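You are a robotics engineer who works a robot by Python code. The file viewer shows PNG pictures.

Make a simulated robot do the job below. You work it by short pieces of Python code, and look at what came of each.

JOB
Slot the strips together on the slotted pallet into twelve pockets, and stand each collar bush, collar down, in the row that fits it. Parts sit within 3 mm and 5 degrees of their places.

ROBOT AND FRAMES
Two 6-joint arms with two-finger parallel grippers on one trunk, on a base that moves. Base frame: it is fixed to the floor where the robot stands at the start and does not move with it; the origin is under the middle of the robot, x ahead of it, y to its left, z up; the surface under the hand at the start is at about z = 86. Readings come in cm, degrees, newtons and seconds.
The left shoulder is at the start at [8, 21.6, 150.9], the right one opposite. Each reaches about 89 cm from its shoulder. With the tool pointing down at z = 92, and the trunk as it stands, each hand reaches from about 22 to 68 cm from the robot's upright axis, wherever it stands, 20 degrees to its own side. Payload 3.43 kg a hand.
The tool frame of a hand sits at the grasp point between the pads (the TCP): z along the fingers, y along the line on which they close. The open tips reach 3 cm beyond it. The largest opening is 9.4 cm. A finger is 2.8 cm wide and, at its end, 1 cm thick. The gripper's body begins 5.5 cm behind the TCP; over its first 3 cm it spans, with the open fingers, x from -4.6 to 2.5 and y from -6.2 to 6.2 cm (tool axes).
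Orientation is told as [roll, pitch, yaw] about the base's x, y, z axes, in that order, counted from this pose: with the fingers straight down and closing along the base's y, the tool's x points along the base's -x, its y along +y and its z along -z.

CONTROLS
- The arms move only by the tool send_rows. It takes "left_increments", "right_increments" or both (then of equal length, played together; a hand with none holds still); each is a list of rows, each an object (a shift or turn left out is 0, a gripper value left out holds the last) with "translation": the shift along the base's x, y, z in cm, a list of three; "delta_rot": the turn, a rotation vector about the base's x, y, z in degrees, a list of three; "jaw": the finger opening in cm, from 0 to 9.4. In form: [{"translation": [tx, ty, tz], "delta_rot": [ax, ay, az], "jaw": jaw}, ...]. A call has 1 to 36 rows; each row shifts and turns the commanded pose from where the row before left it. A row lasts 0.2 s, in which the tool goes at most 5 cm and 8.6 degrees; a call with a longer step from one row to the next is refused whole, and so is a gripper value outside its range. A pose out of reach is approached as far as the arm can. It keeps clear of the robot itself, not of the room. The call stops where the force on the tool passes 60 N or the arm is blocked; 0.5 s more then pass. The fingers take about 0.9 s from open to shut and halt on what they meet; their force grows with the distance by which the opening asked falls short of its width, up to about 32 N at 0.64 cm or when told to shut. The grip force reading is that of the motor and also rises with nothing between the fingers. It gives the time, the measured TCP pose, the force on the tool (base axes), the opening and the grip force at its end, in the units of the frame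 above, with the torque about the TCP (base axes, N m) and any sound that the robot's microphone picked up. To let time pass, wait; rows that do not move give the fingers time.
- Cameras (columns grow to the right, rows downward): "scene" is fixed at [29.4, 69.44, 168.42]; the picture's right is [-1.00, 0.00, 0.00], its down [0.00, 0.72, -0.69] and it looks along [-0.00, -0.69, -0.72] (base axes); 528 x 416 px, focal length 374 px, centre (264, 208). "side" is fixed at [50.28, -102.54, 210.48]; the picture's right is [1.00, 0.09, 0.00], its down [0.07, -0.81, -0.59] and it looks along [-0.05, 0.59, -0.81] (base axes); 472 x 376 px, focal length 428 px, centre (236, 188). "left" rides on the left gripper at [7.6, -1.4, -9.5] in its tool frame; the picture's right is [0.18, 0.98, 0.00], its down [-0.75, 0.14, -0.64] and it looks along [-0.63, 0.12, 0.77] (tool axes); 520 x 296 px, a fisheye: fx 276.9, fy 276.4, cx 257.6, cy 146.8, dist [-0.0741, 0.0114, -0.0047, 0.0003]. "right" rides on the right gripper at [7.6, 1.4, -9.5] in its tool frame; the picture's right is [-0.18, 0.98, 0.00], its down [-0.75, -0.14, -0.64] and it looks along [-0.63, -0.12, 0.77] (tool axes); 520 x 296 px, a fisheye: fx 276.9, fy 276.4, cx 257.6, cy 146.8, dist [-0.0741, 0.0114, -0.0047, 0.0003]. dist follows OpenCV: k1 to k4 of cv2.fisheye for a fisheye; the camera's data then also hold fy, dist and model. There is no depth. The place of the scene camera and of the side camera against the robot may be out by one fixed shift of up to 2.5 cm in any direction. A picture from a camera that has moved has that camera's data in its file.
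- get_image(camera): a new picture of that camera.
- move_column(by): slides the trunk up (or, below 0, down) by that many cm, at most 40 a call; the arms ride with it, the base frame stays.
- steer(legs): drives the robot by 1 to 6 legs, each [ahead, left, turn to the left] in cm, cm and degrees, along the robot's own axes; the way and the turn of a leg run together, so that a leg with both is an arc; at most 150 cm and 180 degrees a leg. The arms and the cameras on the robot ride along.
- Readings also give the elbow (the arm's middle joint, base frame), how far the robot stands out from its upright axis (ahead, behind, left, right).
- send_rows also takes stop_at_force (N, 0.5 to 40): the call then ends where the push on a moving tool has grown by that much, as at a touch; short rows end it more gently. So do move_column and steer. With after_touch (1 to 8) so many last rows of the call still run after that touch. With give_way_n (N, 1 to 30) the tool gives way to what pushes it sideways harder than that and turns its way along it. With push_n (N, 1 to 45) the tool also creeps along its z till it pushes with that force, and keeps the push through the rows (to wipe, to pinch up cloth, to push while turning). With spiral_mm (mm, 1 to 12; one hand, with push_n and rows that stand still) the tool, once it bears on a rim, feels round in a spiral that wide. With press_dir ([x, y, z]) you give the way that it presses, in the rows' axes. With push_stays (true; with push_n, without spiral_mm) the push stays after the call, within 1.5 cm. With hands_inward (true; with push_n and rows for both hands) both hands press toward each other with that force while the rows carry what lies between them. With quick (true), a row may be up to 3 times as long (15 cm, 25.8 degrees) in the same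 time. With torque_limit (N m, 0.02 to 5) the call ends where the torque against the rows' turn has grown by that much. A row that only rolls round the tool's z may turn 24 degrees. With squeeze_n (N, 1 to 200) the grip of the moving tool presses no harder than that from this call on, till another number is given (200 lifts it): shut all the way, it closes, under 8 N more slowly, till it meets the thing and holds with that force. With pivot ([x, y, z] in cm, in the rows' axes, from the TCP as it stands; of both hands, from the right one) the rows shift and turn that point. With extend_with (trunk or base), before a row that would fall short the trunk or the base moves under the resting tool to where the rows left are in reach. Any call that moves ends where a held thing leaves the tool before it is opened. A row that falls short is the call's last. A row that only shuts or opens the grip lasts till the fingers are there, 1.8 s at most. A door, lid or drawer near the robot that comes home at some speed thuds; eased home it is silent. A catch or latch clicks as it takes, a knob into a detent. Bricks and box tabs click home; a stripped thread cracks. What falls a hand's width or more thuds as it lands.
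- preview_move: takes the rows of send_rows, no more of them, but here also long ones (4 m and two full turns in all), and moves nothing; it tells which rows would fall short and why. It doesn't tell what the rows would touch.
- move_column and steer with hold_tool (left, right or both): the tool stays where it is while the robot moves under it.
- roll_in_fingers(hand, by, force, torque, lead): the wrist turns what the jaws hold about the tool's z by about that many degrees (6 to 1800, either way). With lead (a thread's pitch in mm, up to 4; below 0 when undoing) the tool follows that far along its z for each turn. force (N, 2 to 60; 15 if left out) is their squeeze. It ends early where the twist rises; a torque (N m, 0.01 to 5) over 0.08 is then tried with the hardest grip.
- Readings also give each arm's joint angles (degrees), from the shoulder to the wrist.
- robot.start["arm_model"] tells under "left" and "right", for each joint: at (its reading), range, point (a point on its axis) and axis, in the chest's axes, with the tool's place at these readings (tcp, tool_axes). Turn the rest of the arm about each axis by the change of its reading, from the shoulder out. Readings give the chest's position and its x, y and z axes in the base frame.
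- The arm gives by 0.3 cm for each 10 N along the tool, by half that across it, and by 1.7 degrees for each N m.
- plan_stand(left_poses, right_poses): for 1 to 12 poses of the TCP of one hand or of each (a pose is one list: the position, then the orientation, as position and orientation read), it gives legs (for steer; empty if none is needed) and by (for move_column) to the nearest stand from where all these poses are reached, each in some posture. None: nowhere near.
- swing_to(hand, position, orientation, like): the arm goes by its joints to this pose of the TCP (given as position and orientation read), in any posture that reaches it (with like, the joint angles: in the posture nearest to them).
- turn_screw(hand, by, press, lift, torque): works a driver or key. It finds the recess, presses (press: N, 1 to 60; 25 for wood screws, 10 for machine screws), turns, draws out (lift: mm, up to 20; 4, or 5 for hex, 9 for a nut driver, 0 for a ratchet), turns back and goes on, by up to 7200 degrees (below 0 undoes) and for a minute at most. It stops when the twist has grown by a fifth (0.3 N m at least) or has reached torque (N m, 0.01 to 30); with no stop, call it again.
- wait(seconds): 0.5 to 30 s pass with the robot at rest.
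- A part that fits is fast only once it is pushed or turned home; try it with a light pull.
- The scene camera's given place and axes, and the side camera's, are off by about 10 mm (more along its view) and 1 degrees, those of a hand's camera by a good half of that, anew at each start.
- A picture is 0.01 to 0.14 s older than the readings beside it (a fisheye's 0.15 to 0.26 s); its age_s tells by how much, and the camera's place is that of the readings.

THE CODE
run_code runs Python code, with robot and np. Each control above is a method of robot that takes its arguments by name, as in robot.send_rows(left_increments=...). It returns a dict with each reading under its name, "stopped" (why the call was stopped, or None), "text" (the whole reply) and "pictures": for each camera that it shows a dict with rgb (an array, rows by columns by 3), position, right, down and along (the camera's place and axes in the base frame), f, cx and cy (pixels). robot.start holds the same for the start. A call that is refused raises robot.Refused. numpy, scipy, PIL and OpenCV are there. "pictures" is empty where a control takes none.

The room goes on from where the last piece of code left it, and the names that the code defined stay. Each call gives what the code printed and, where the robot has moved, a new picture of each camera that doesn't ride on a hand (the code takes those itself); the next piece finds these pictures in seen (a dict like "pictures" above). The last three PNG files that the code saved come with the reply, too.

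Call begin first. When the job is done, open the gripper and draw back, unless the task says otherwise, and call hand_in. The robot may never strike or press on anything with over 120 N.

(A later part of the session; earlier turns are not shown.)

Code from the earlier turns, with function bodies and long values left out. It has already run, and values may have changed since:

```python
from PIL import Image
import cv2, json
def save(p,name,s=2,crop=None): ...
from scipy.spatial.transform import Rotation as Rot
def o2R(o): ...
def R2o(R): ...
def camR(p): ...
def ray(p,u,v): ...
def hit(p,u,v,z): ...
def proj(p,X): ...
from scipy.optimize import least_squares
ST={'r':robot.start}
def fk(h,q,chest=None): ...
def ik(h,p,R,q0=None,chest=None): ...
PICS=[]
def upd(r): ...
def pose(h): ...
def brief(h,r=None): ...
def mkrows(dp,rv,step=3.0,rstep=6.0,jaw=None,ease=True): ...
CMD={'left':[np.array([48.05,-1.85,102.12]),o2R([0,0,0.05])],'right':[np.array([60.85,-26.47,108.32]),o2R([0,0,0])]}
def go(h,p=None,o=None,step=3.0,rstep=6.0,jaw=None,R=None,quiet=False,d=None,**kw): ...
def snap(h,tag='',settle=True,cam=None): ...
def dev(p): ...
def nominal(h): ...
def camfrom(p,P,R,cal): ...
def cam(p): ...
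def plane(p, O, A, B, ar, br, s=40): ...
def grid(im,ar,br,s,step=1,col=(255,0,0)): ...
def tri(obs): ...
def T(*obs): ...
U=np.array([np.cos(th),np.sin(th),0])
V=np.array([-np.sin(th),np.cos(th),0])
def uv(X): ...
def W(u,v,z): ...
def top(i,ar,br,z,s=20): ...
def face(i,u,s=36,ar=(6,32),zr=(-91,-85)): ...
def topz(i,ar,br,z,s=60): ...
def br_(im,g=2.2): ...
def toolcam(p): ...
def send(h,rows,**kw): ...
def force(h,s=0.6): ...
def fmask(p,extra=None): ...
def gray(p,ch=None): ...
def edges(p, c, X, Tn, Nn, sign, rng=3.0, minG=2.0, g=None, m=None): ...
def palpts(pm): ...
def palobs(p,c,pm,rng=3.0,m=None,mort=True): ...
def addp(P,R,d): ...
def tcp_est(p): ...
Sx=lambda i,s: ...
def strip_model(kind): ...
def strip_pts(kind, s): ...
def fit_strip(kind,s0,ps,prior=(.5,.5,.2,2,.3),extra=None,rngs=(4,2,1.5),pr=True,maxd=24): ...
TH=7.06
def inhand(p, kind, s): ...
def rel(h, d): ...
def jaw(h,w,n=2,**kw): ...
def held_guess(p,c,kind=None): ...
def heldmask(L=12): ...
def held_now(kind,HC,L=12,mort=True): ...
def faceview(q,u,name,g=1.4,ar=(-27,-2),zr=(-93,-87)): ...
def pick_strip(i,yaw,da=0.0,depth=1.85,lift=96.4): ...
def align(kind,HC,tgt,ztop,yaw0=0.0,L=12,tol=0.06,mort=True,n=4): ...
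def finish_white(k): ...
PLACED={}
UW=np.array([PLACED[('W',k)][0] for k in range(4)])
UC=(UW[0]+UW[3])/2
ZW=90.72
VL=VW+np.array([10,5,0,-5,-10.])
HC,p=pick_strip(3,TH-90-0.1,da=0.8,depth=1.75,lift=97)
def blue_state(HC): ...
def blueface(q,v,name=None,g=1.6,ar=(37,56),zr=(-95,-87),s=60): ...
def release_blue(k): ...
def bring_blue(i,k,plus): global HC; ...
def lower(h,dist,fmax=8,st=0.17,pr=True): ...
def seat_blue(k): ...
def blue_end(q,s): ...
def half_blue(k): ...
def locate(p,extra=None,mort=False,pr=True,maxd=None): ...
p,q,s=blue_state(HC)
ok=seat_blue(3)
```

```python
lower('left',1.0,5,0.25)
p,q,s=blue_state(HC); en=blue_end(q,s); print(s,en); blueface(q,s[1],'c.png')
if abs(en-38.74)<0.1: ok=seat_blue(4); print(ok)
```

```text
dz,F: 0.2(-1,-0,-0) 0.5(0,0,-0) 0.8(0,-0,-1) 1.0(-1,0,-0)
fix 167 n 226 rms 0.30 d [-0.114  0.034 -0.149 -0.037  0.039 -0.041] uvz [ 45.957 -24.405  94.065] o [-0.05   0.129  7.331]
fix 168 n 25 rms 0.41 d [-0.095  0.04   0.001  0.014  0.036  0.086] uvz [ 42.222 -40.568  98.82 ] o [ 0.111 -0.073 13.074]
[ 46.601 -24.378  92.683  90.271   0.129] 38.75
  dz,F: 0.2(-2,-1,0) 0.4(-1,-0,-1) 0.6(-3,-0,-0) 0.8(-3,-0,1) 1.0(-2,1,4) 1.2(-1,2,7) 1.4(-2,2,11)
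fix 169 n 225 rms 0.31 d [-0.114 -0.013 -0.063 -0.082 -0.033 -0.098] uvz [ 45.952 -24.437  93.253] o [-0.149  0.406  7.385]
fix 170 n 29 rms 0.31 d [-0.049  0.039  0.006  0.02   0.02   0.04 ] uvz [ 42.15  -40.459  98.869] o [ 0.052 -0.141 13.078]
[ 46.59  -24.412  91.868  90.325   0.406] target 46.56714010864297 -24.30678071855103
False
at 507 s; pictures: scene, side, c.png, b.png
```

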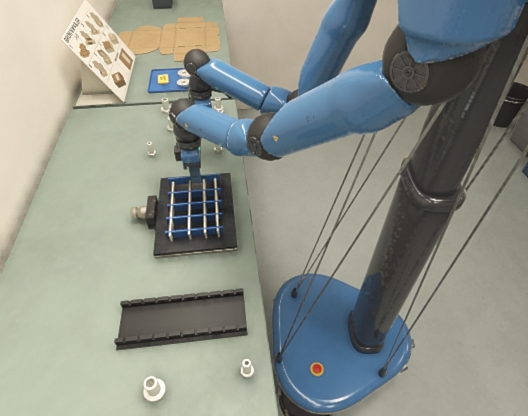

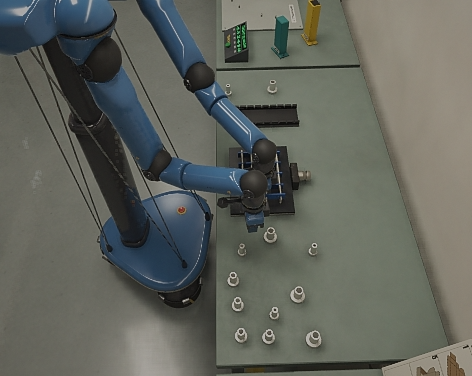

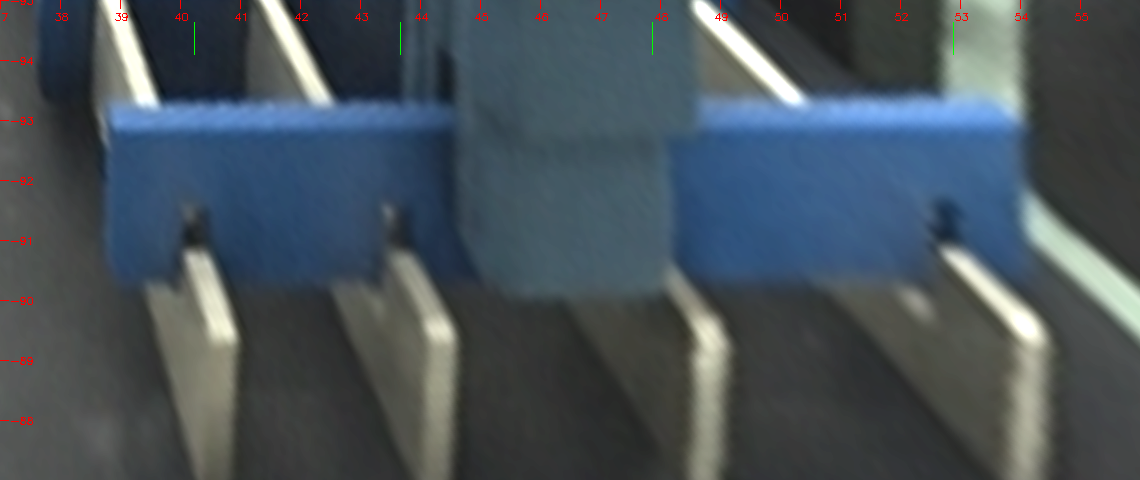

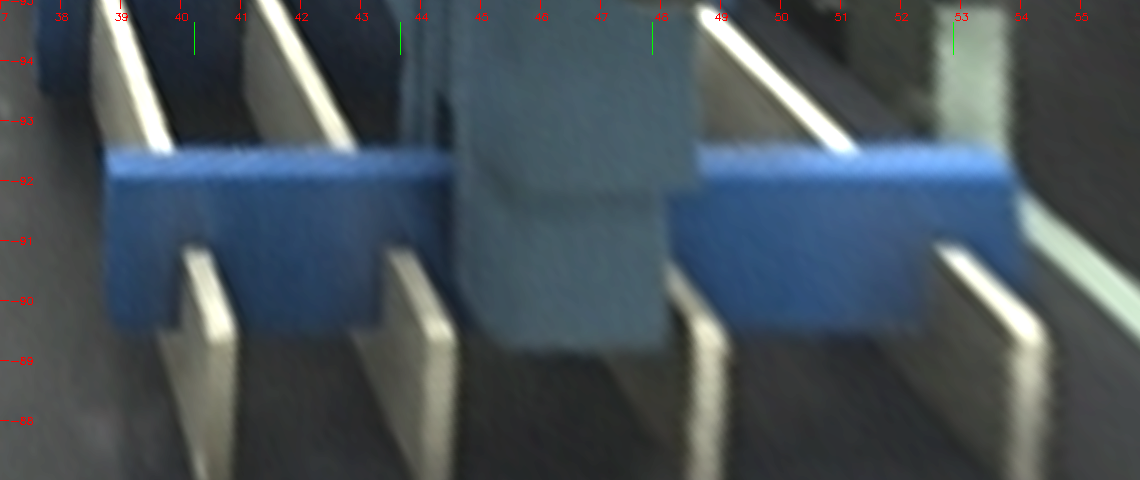

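```python
print(force('left'))
go('left',d=[0,0,0.8],quiet=True)
go('left',d=rel('left',[0,0.12,0]),R=Rot.from_euler('z',-0.25,degrees=True).as_matrix()@CMD['left'][1],quiet=True); print(force('left',1))
p,q,s=blue_state(HC); print(s,'end',blue_end(q,s),'target',UC,VL[4]); blueface(q,s[1],'a.png')
```

```text
(array([-2.5,  3.1,  9.7]), array([-0.01,  0.35,  0.02]))
(array([-2.6, -0.8, -1. ]), array([-0.06,  0.13, -0.01]))
fix 171 n 229 rms 0.35 d [-0.114  0.004 -0.04  -0.047 -0.003 -0.108] uvz [ 45.959 -24.494  93.478] o [-0.072  0.405  6.807]
fix 172 n 27 rms 0.37 d [-0.091  0.051  0.013  0.026  0.032  0.086] uvz [ 42.198 -40.574  98.795] o [ 0.18  -0.071 13.081]
[ 46.597 -24.474  92.093  89.747   0.405] end 38.73 target 46.56714010864297 -24.30678071855103
at 510 s; pictures: scene, side, a.png
```

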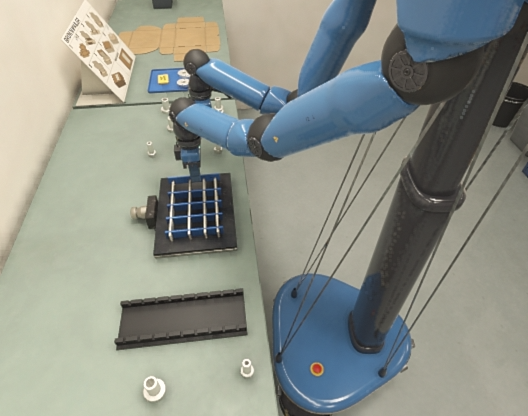

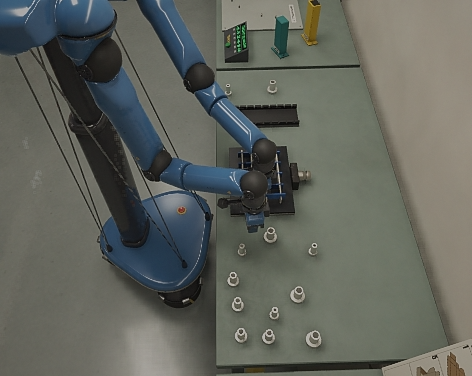

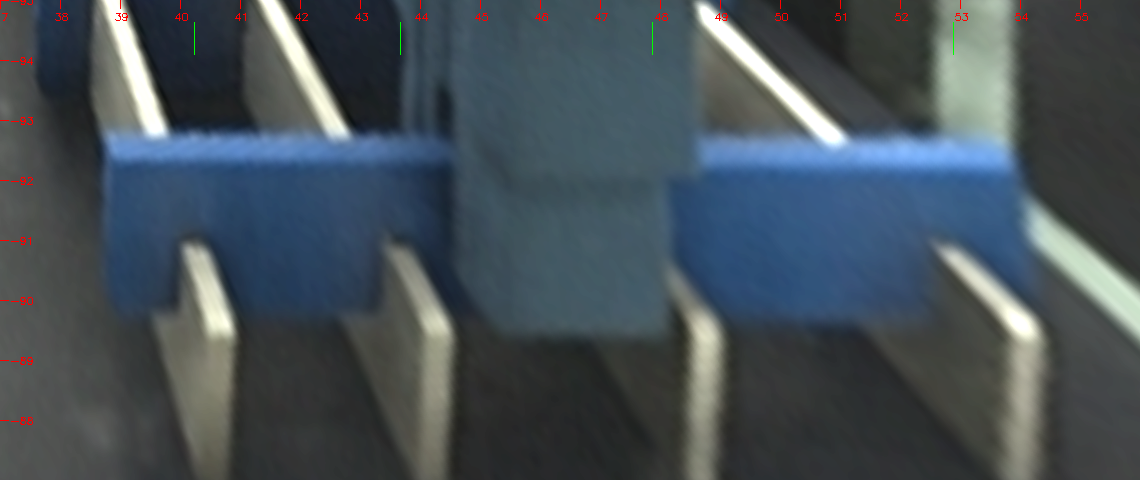

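```python
go('left',d=rel('left',[-0.04,0.14,0.1]),quiet=True); print(force('left',1))
p,q,s=blue_state(HC); print(s,'end',blue_end(q,s),'target',UC,VL[4]); blueface(q,s[1],'a.png'); save(p,'b.png',2.5)
```

```text
(array([-3.1, -1.2, -0.8]), array([-0.04,  0.13, -0.06]))
fix 173 n 231 rms 0.35 d [-0.074 -0.011 -0.114 -0.022 -0.033 -0.123] uvz [ 45.957 -24.384  93.566] o [-0.156  0.398  6.757]
fix 174 n 26 rms 0.36 d [-0.086  0.045  0.008  0.02   0.03   0.081] uvz [ 42.192 -40.583  98.786] o [ 0.176 -0.072 13.076]
[ 46.596 -24.366  92.181  89.697   0.398] end 38.74 target 46.56714010864297 -24.30678071855103
at 512 s; pictures: scene, side, a.png, b.png
```

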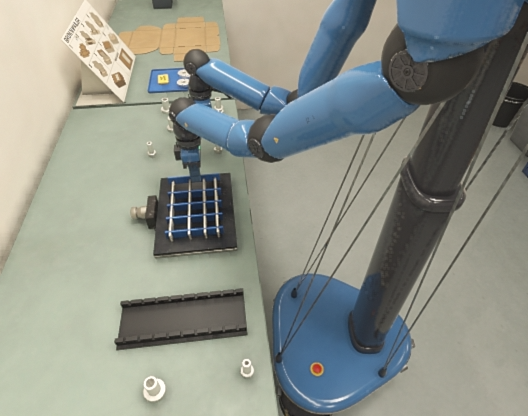

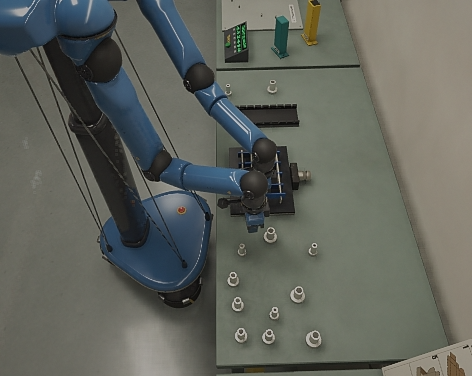

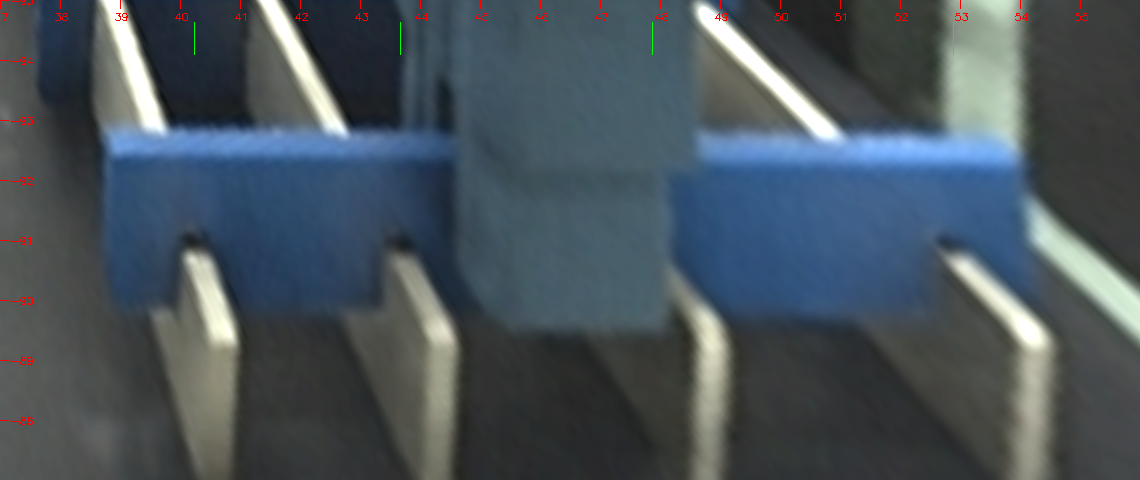

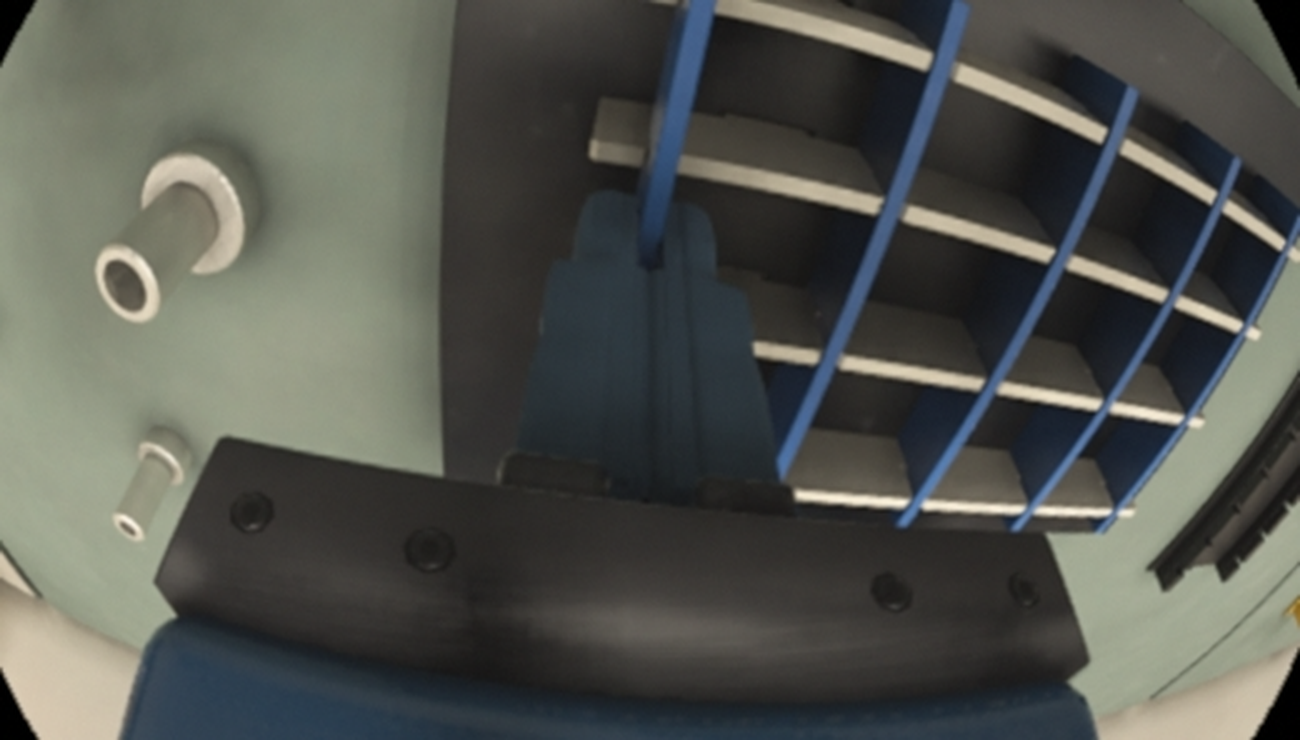

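```python
go('left',d=rel('left',[-0.05,0.06,0]),quiet=True); print(force('left',1))
ok=seat_blue(4); print(ok)
```

```text
(array([-0.5, -1.3, -0.6]), array([-0.06,  0.01,  0.04]))
  dz,F: 0.2(0,0,-1) 0.4(1,-1,1) 0.6(-1,-3,4) 0.8(0,-3,-0) 1.0(0,-2,-1) 1.2(-0,-4,0) 1.4(0,-2,0) 1.6(1,-3,2) 1.8(-1,1,9) 2.0(-1,-0,10)
fix 175 n 233 rms 0.37 d [ 0.095  0.014 -0.187  0.238 -0.063  0.062] uvz [ 45.9   -24.284  92.027] o [ 0.075 -0.104  6.93 ]
fix 176 n 35 rms 0.30 d [ 0.003 -0.007 -0.012 -0.016 -0.012  0.009] uvz [ 42.273 -40.582  98.836] o [ 0.118 -0.113 13.005]
[ 46.55  -24.259  90.648  89.87   -0.104] target 46.56714010864297 -24.30678071855103
True
at 525 s; pictures: scene, side, b.png
```

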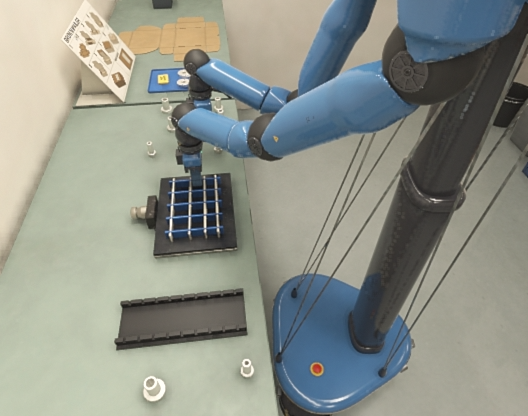

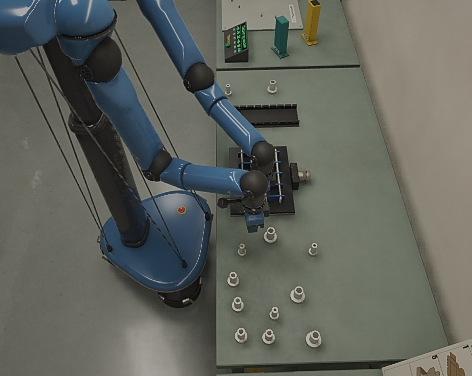

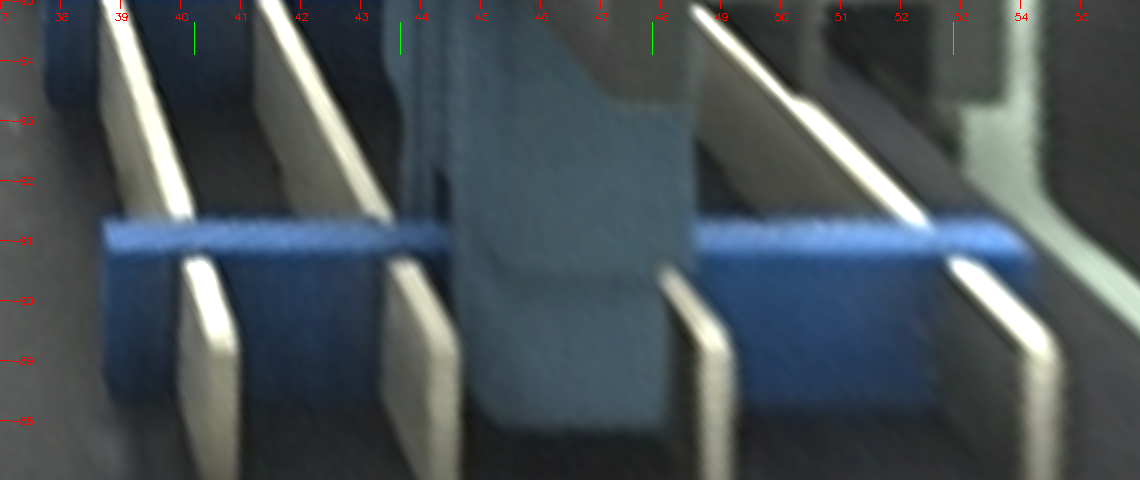

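```python
release_blue(4)
go('right',W(42,-50,99),[0,0,7],jaw=9.4,quiet=True)
n0=len(PICS)
for u_,v_,z_,y_ in [(46,-20,98,97),(46,-18,98,60),(44,-19,98,7),(42,-14,98,7),(44,-9,98,7),(44,-12,98,-40),(46,-8,98,-83)]:
    go('left',W(u_,v_,z_),[0,0,y_],jaw=9.4,quiet=True); snap('left','grid')
ps=PICS[n0:]
for it in range(2):
    for p in ps: locate(p,pr=False)
    for k in range(5): PLACED[('B',k)]=fit_strip('B',[UC,VL[k],ZW,90,0],ps,prior=(.1,.1,.3,.5,.5),rngs=(2.5,1.5),pr=(it==1))
ar=(35,58); br=(-29,0)
Image.fromarray(np.hstack([grid(plane(ps[k],[0,0,90.72],U,V,ar,br,28),ar,br,28,1) for k in(0,6)])).save('a.png')
n1=len(PICS)
for p_,y_ in [([34,22,99],60),([34,30,98],90),([30,36,98],7),([46,38,98],7),([50,34,98],80)]:
    go('left',p_,[0,0,y_],quiet=True); snap('left','bush')
save(PICS[n1+2],'b.png',2.5); save(PICS[n1+3],'c.png',2.5); print(n1)
```

```text
left p [ 48.38 -18.37  97.62] o [0.  0.1 6.8] F [ 1.  -0.8  0.5] T [-0.02 -0.01 -0.02] w 1.5 g 0.1 t 529.7 stop None
B uvz yaw pitch [46.562 -4.289 90.762 90.06  -0.029] grow [0.029 0.041] n 153 ends 6 rms 0.21 sd [0.017 0.005 0.016 0.07  0.171]
B uvz yaw pitch [46.522 -9.297 90.748 90.06   0.062] grow [0.032 0.011] n 195 ends 2 rms 0.25 sd [0.048 0.004 0.011 0.068 0.175]
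B uvz yaw pitch [ 46.582 -14.312  90.746  90.038   0.041] grow [0.031 0.04 ] n 317 ends 5 rms 0.24 sd [0.019 0.003 0.007 0.049 0.098]
B uvz yaw pitch [ 46.538 -19.315  90.748  90.024  -0.052] grow [0.029 0.007] n 204 ends 2 rms 0.19 sd [0.047 0.004 0.011 0.063 0.179]
B uvz yaw pitch [ 46.569 -24.283  90.726  90.065  -0.049] grow [0.031 0.05 ] n 138 ends 3 rms 0.24 sd [0.024 0.005 0.02  0.072 0.233]
184
at 567 s; pictures: scene, side, a.png, b.png, c.png
```

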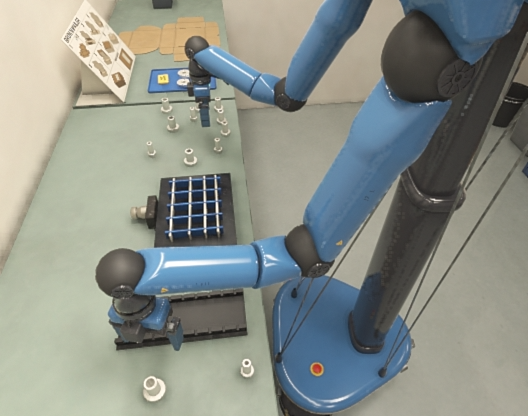

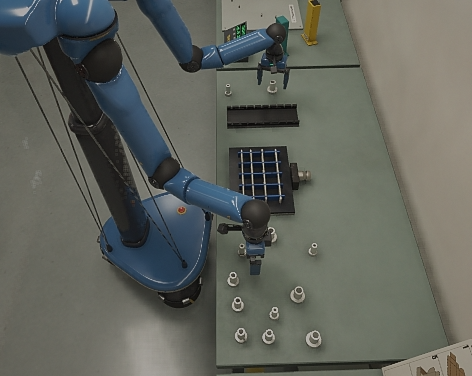

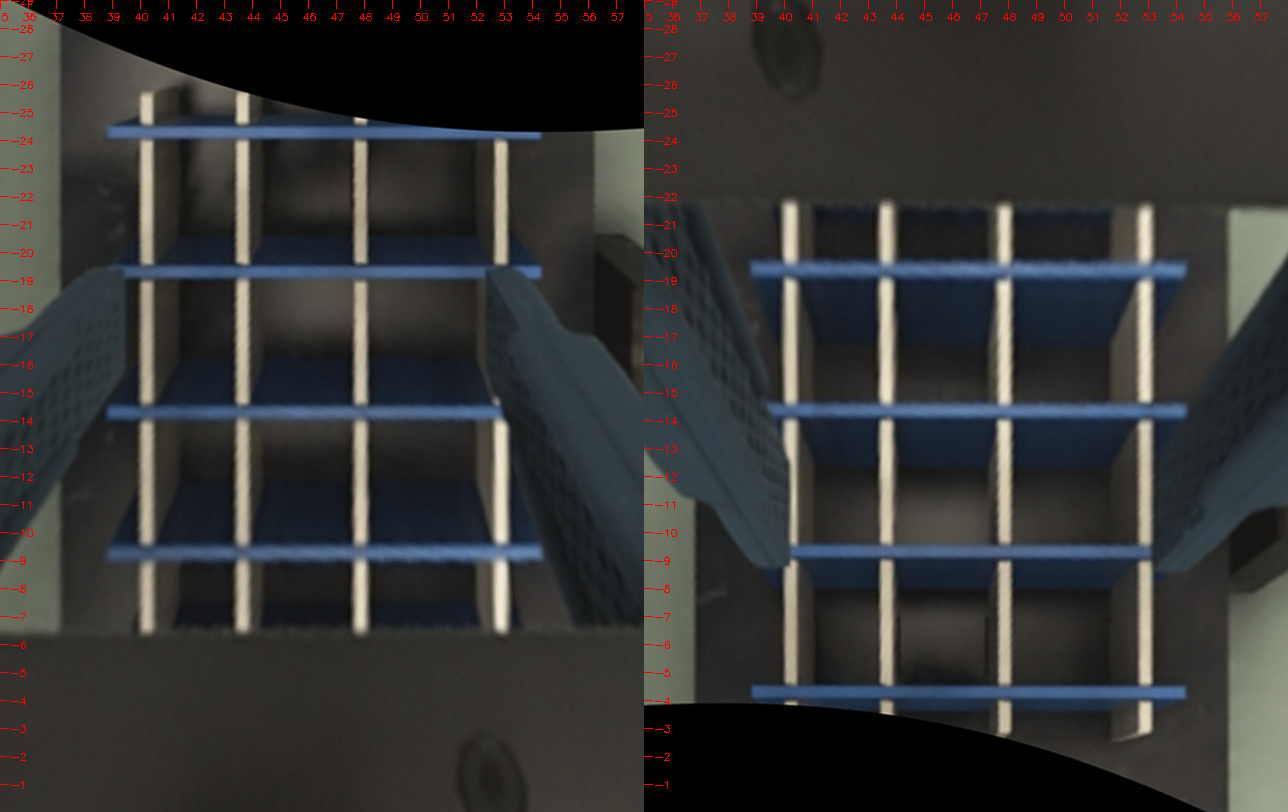

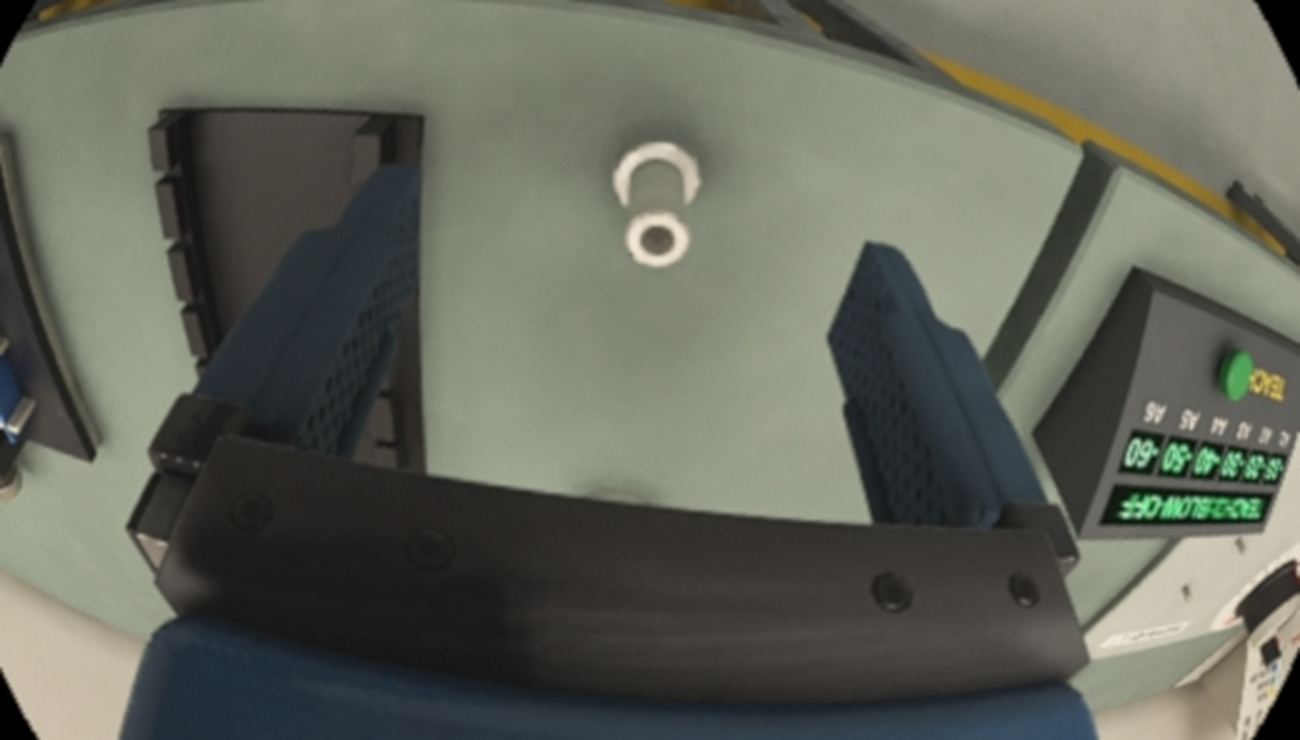

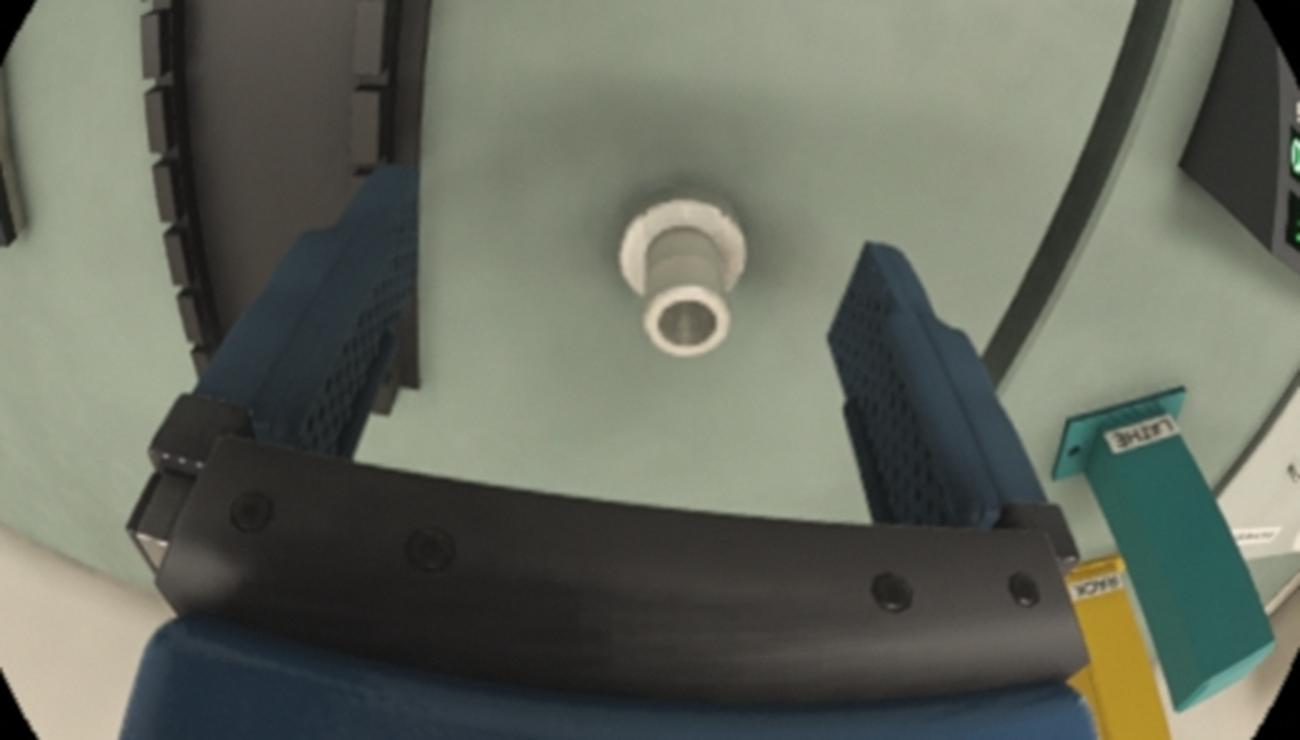

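```python
def circ(c,r,n=24):
    a=np.arange(n)*2*np.pi/n; N=np.c_[np.cos(a),np.sin(a),0*a]; return np.array(c)+r*N,np.c_[-np.sin(a),np.cos(a),0*a],N
def overlay(p,circs,name=None,s=4,box=None):
    im=cv2.resize(p['rgb'],None,fx=s,fy=s,interpolation=cv2.INTER_CUBIC); c=cam(p); allp=[]
    for ce,r in circs:
        a=(proj(c,circ(ce,r,36)[0])+.5)*s-.5; allp.append(a)
        for x,y in a: cv2.circle(im,(int(round(x)),int(round(y))),1,(255,0,0),-1)
    if box:
        m=np.concatenate(allp).mean(0).astype(int); im=cv2.copyMakeBorder(im,box,box,box,box,0); im=im[m[1]:m[1]+2*box,m[0]:m[0]+2*box]
    if name: Image.fromarray(im).save(name)
    return im
for i,(u,v) in ((186,(657,239)),(187,(686,320))):
    for z in (90.5,91,91.5): print(i,z,hit(cam(PICS[i]),u/2.5-.3,v/2.5-.3,z))
Image.fromarray(np.vstack([np.hstack([PICS[184]['rgb'],PICS[185]['rgb']]),np.hstack([PICS[188]['rgb'],PICS[2]['rgb']])])).resize((1560,888),Image.LANCZOS).save('a.png')
```

```text
186 90.5 [32.045 37.295 90.5  ]
186 91 [31.775 37.201 91.   ]
186 91.5 [31.506 37.107 91.5  ]
187 90.5 [50.526 41.042 90.5  ]
187 91 [50.185 40.897 91.   ]
187 91.5 [49.843 40.751 91.5  ]
at 567 s; pictures: a.png
```

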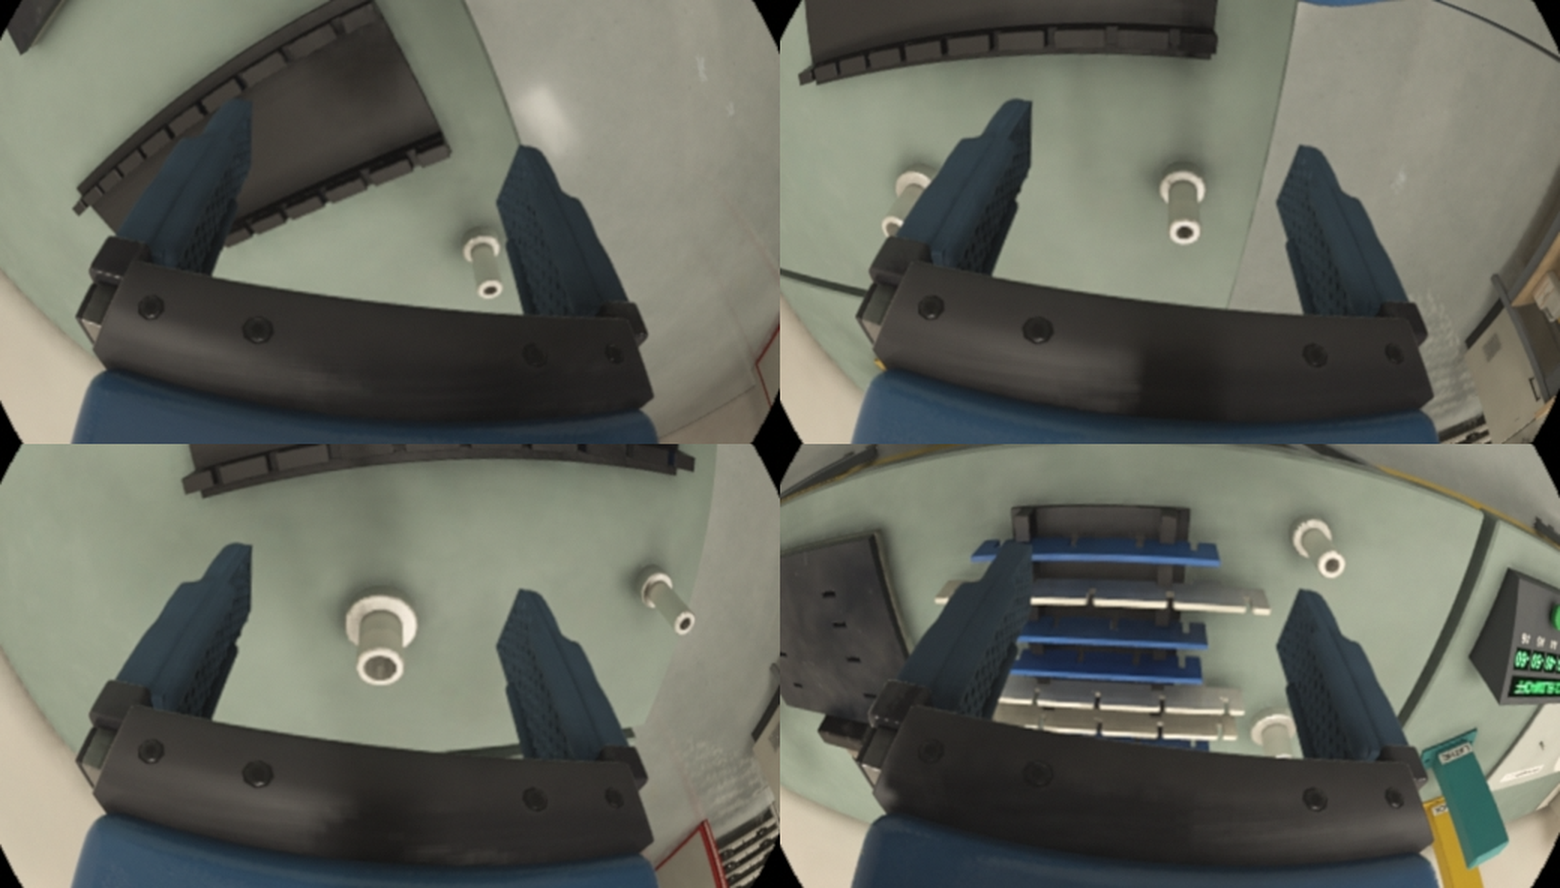

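```python
f=lambda x,y:(x/1.5-.17,y/1.5-.17)
g=lambda x,y:(x/2.5-.3,y/2.5-.3)
A_=tri([(PICS[186],*g(657,239)),(PICS[184],*f(490,290)),(PICS[185],*f(1184-780,232)),(PICS[188],*f(684,623-444)),(PICS[2],*f(1332-780,564-444))]); print(A_)
B_=tri([(PICS[187],*g(686,320)),(PICS[188],*f(380,666-444))]); print(B_)
def fit_bush(b0,ps,prior=(.5,.5,.3,.2,.2,.3,.3),rngs=(4,2.5,1.5),pr=True,collar=True):
    # b: x,y,ztop,r_out,r_in,zcollar,r_collar
    b=np.array(b0,float); cs=[cam(p) for p in ps]; ms=[fmask(p) for p in ps]; gs=[gray(p) for p in ps]
    def pts(b):
        o=circ([b[0],b[1],b[2]],b[3]); i=circ([b[0],b[1],b[2]],b[4]); c=circ([b[0],b[1],b[5]],b[6])
        return [np.vstack([o[k],i[k],c[k]]) for k in range(3)]
    sign=np.r_[-np.ones(24),np.ones(24),-np.ones(24)]
    for rng in rngs:
        X,Tn,Nn=pts(b); O=[]
        for p,c,m,g_ in zip(ps,cs,ms,gs):
            ok,e,n,G=edges(p,c,X,Tn,Nn,sign,rng,7,g_,m)
            # collar points hidden by or close to the tube
            d=c['position']-X[48:]; t=np.linspace(0,1,12)[:,None,None]*((b[2]-b[5])/d[:,2])[None,:,None]
            hid=(np.linalg.norm((X[48:]+t*d)[...,:2]-b[:2],axis=2)<b[3]+.3).any(0); ok[48:]&=~hid&collar
            O.append((np.where(ok)[0],e[ok],n[ok]))
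        def res(y):
            X=pts(y)[0]; r=np.concatenate([((proj(c,X[j])-e)*n).sum(1)/.5 for c,(j,e,n) in zip(cs,O)])
            return np.r_[np.sign(r)*np.sqrt(4*np.log1p(r*r/4)),(y-b0)/prior]
        so=least_squares(res,b); b=so.x
    if pr: print('bush',b,'n',sum(len(o[0]) for o in O),'rms %.2f'%np.sqrt(np.mean(so.fun**2)))
    return b
def bc(b): return [([b[0],b[1],b[2]],b[3]),([b[0],b[1],b[2]],b[4]),([b[0],b[1],b[5]],b[6])]
bA=fit_bush([*A_[0],.8,.4,86.7,1.35],[PICS[i] for i in(184,185,186,188)])
bB=fit_bush([*B_[0],1.2,.8,86.7,2.1],[PICS[i] for i in(187,188)])
Image.fromarray(np.hstack([overlay(PICS[186],bc(bA),s=6,box=230),overlay(PICS[187],bc(bB),s=6,box=230),overlay(PICS[188],bc(bB),s=6,box=230)])).save('a.png')
```

```text
(array([31.574, 37.07 , 91.162]), [array([-0.9, -1.7]), array([-0.4,  0.2]), array([ 0.4, -0.3]), array([-0.3,  1.2]), array([-0. ,  0.7])])
(array([50.167, 40.886, 91.015]), [array([-0. , -0.1]), array([-0.1,  0.1])])
bush [31.617 37.096 91.215  0.838  0.443 87.183  1.333] n 196 rms 1.12
bush [50.189 40.929 91.104  1.262  0.87  87.211  2.175] n 130 rms 0.62
at 567 s; pictures: a.png
```

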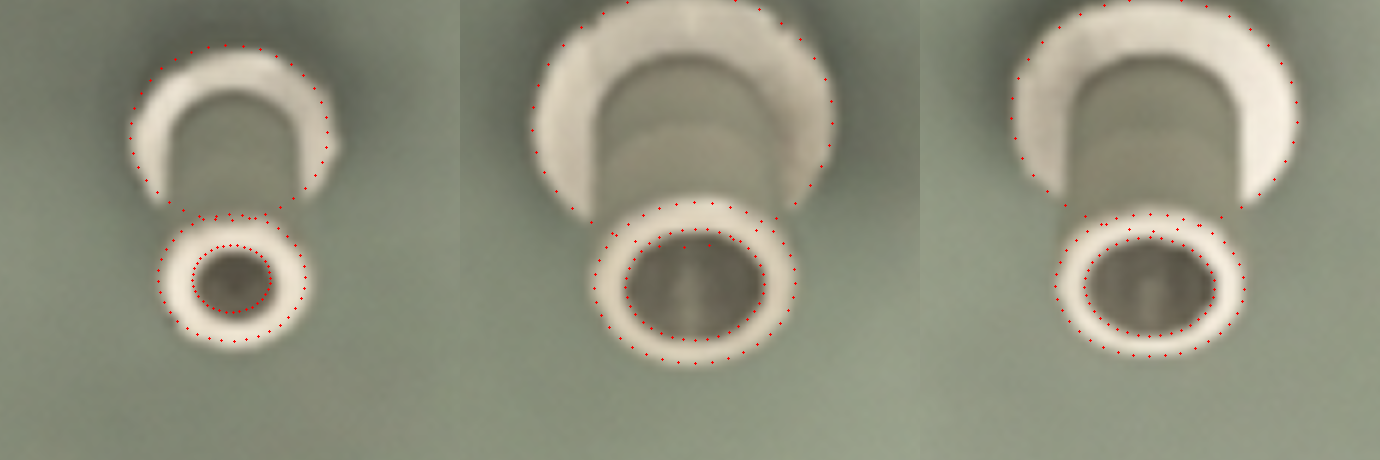

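```python
def column(by):
    r=upd(robot.move_column(by=by)); print(r['stopped'],r['chest position'],r['trunk travel left (down, up)'])
    for h in CMD: CMD[h][0]=CMD[h][0]+[0,0,by]
    for h in CMD: print(h,pose(h)[0]-CMD[h][0])
column(3)
SZ={'S':(.84,.44,1.35),'M':(1.05,.65,1.75),'L':(1.26,.87,2.17)}
ZB=91.13
def bpar(xy,sz,z=None):
    z=ZB if z is None else z
    return np.array([xy[0],xy[1],z,SZ[sz][0],SZ[sz][1],z-3.95,SZ[sz][2]])
FC={'left':np.array([0.,0.03]),'right':np.array([0.,-0.02])}
def see_bush(h,b,sz,tag,rngs=(5,2.5,1.5),collar=True):
    p=snap(h,tag); b=fit_bush(bpar(b,sz),[p],prior=(.5,.5,.07,.1,.1,.15,.1),rngs=rngs,collar=collar); P,R=tcp_est(p); c=(b[:3]-P)@R; print(' ',tag,'in tool',c); return p,b,c
def pick_bush(h,xy,sz,yaw,ztr=100.5,depth=1.8):
    op=2*SZ[sz][0]+2.4
    go(h,[xy[0],xy[1],max(ztr-1.5,96.5)],[0,0,yaw],jaw=op,quiet=True)
    go(h,[xy[0],xy[1],95.5],quiet=True)
    p,b,c=see_bush(h,xy,sz,'hover'); R=pose(h)[1]; assert np.abs(c[:2]).max()<0.9 and abs(b[3]-SZ[sz][0])<0.1
    go(h,d=R@np.r_[c[:2]-FC[h],0],quiet=True)
    go(h,d=[0,0,-(c[2]-3+depth)],step=0.7,stop_at_force=5,quiet=True); assert not ST['r']['stopped']
    for k in range(2):
        p,b,c=see_bush(h,b[:2],sz,'pre')
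        if abs(c[1]-FC[h][1])<0.12 and abs(c[0])<0.2 or k==1: break
        go(h,d=R@np.r_[c[:2]-FC[h],0],quiet=True)
    jaw(h,0); w=ST['r'][h+'_width']; print('closed',w,force(h)); assert abs(w-2*SZ[sz][0])<0.4
    go(h,d=[0,0,1.5],step=0.7,quiet=True); go(h,np.r_[CMD[h][0][:2],ztr],step=2,quiet=True)
    return np.array([c[0],FC[h][1],c[2]]),p
HB,p0=pick_bush('left',bB[:2],'L',TH)
print(force('left',1)); p=snap('left','held'); P,R=tcp_est(p); X=P+R@HB
overlay(p,bc(bpar(X[:2],'L',X[2])),'a.png',s=2.5); save(p0,'b.png',2.5)
```

```text
None [0.1, -0.03, 149.85] [-83.2, 0.8]
left [0.04 0.   0.23]
right [ 0.113  0.059 -0.08 ]
bush [50.24  40.859 91.122  1.232  0.888 87.208  2.169] n 64 rms 0.61
  hover in tool [0.038 0.065 4.495]
bush [50.201 40.917 91.125  1.22   0.891 87.196  2.182] n 64 rms 0.63
  pre in tool [ 0.028 -0.04   1.359]
closed 2.5 (array([-0.2, -1. ,  0.4]), array([ 0.03,  0.01, -0.01]))
(array([-0.1, -0.2, -2.4]), array([ 0.02,  0.02, -0.01]))
at 581 s; pictures: scene, side, a.png, b.png
```

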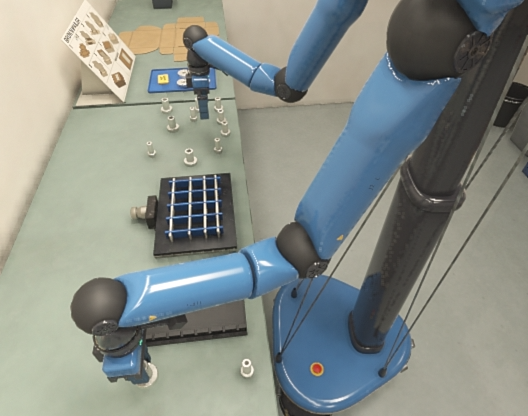

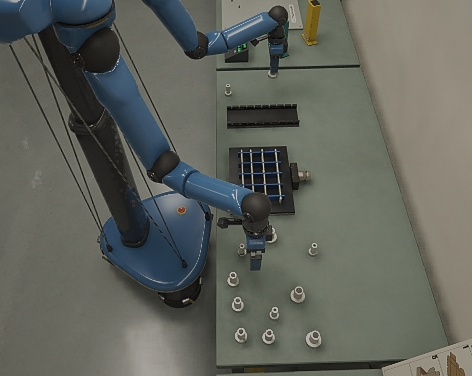

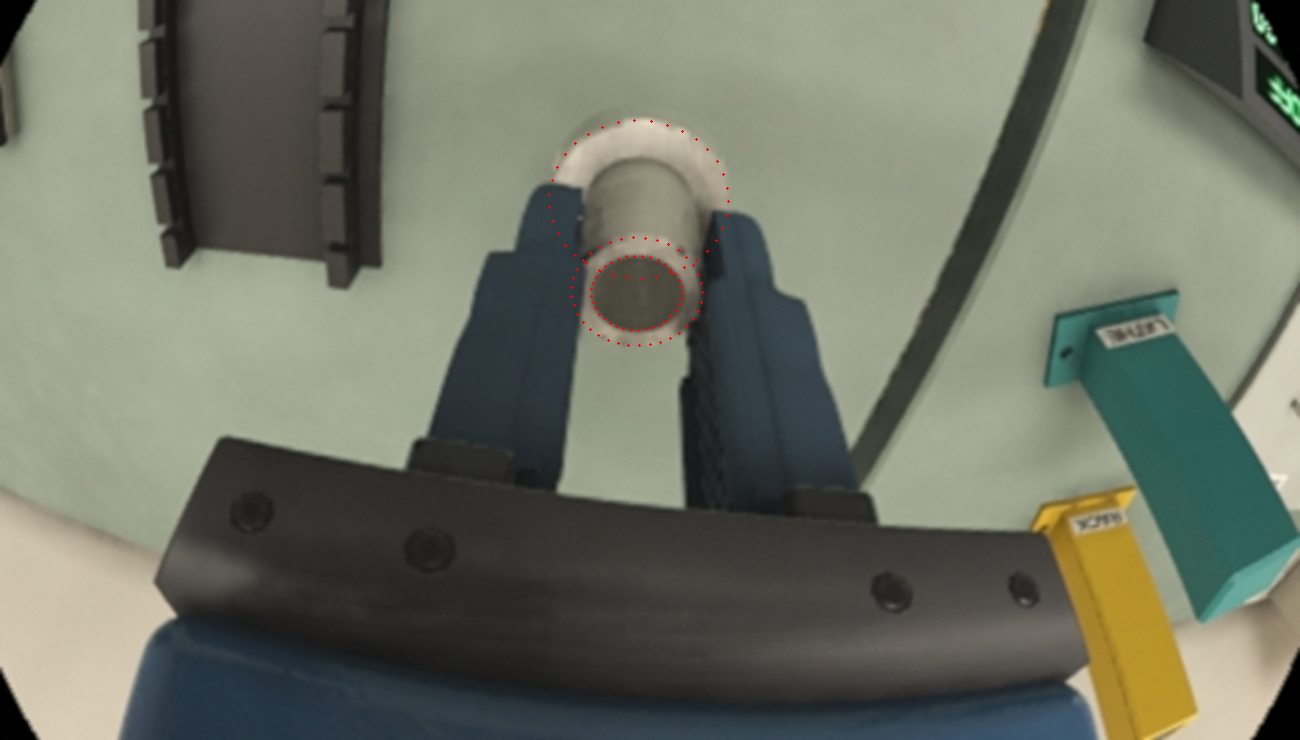

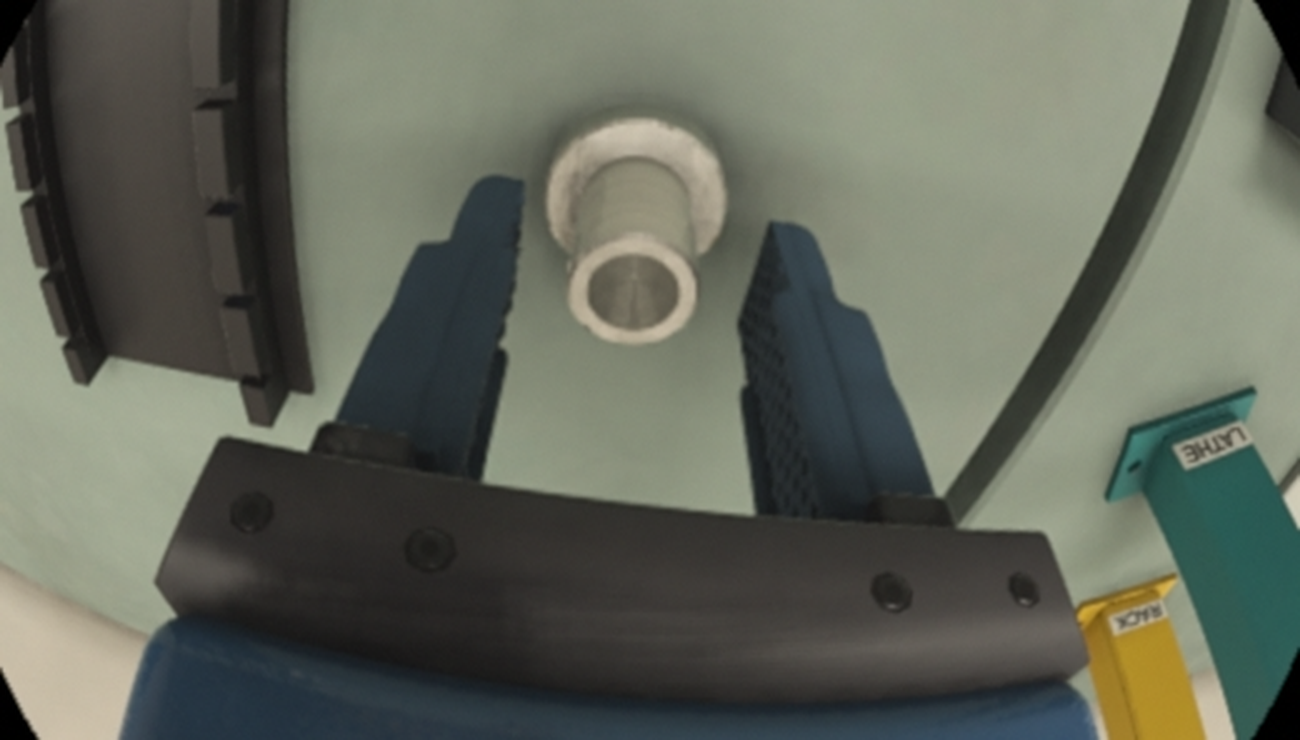

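```python
ROW={'S':(UW[0]+UW[1])/2,'M':(UW[1]+UW[2])/2,'L':(UW[2]+UW[3])/2}
VP=np.array([(PLACED[('B',k)][1]+PLACED[('B',k+1)][1])/2 for k in range(4)]); print(ROW,VP)
DONE={}
def bushmask(HB,sz,h,p):
    ex=[np.vstack([circ([HB[0],HB[1],HB[2]],SZ[sz][0]+.1,12)[0],circ([HB[0],HB[1],HB[2]+3.9],SZ[sz][2]+.1,12)[0],circ([HB[0],HB[1],HB[2]+5],SZ[sz][2]+.1,12)[0]])]
    return ex+donemask(p)
def donemask(p):
    P,R=tcp_est(p); ex=[]
    for (sz,k),xy in DONE.items():
        pts=np.vstack([circ([*xy,93.2],SZ[sz][0]+.15,10)[0],circ([*xy,90.7],SZ[sz][0]+.15,10)[0]]); ex.append((pts-P)@R)
    return ex
def bush_now(h,HB,sz,pr=False):
    p=snap(h,'overpocket'); P,R=locate(p,bushmask(HB,sz,h,p),pr=pr); top=P+R@HB; bot=P+R@(HB+[0,0,5.0])
    return p,np.r_[uv(bot),bot[2]],top
def over_pocket(h,HB,sz,k,yaw=TH,zb=91.15):
    R=o2R([0,0,yaw]); T_=W(ROW[sz],VP[k],zb)-R@(HB+[0,0,5.0])
    go(h,np.r_[T_[:2],CMD[h][0][2]],[0,0,yaw],quiet=True); go(h,T_+[0,0,.25],step=1.2,quiet=True)
    for it in range(3):
        p,s,top=bush_now(h,HB,sz,True); e=np.array([ROW[sz]-s[0],VP[k]-s[1],zb-s[2]]); print('  bottom',s,'err',e)
        if np.abs(e[:2]).max()<0.08 or it==2: break
        go(h,d=rel(h,e),quiet=True)
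    return p,s,top
p,s,top=over_pocket('left',HB,'L',0)
overlay(p,bc(bpar(top[:2],'L',top[2])),'a.png',s=2.5)
```

```text
{'S': np.float64(41.95874385573241), 'M': np.float64(45.775511389007974), 'L': np.float64(50.38390764191854)} [ -6.793 -11.804 -16.813 -21.799]
fix 192 n 150 rms 0.25 d [-0.034  0.122  0.033  0.069  0.019 -0.018] uvz [50.414 -6.847 98.028] o [0.083 0.306 7.197]
  bottom [50.352 -6.808 91.67 ] err [ 0.032  0.015 -0.52 ]
at 586 s; pictures: scene, side, a.png
```

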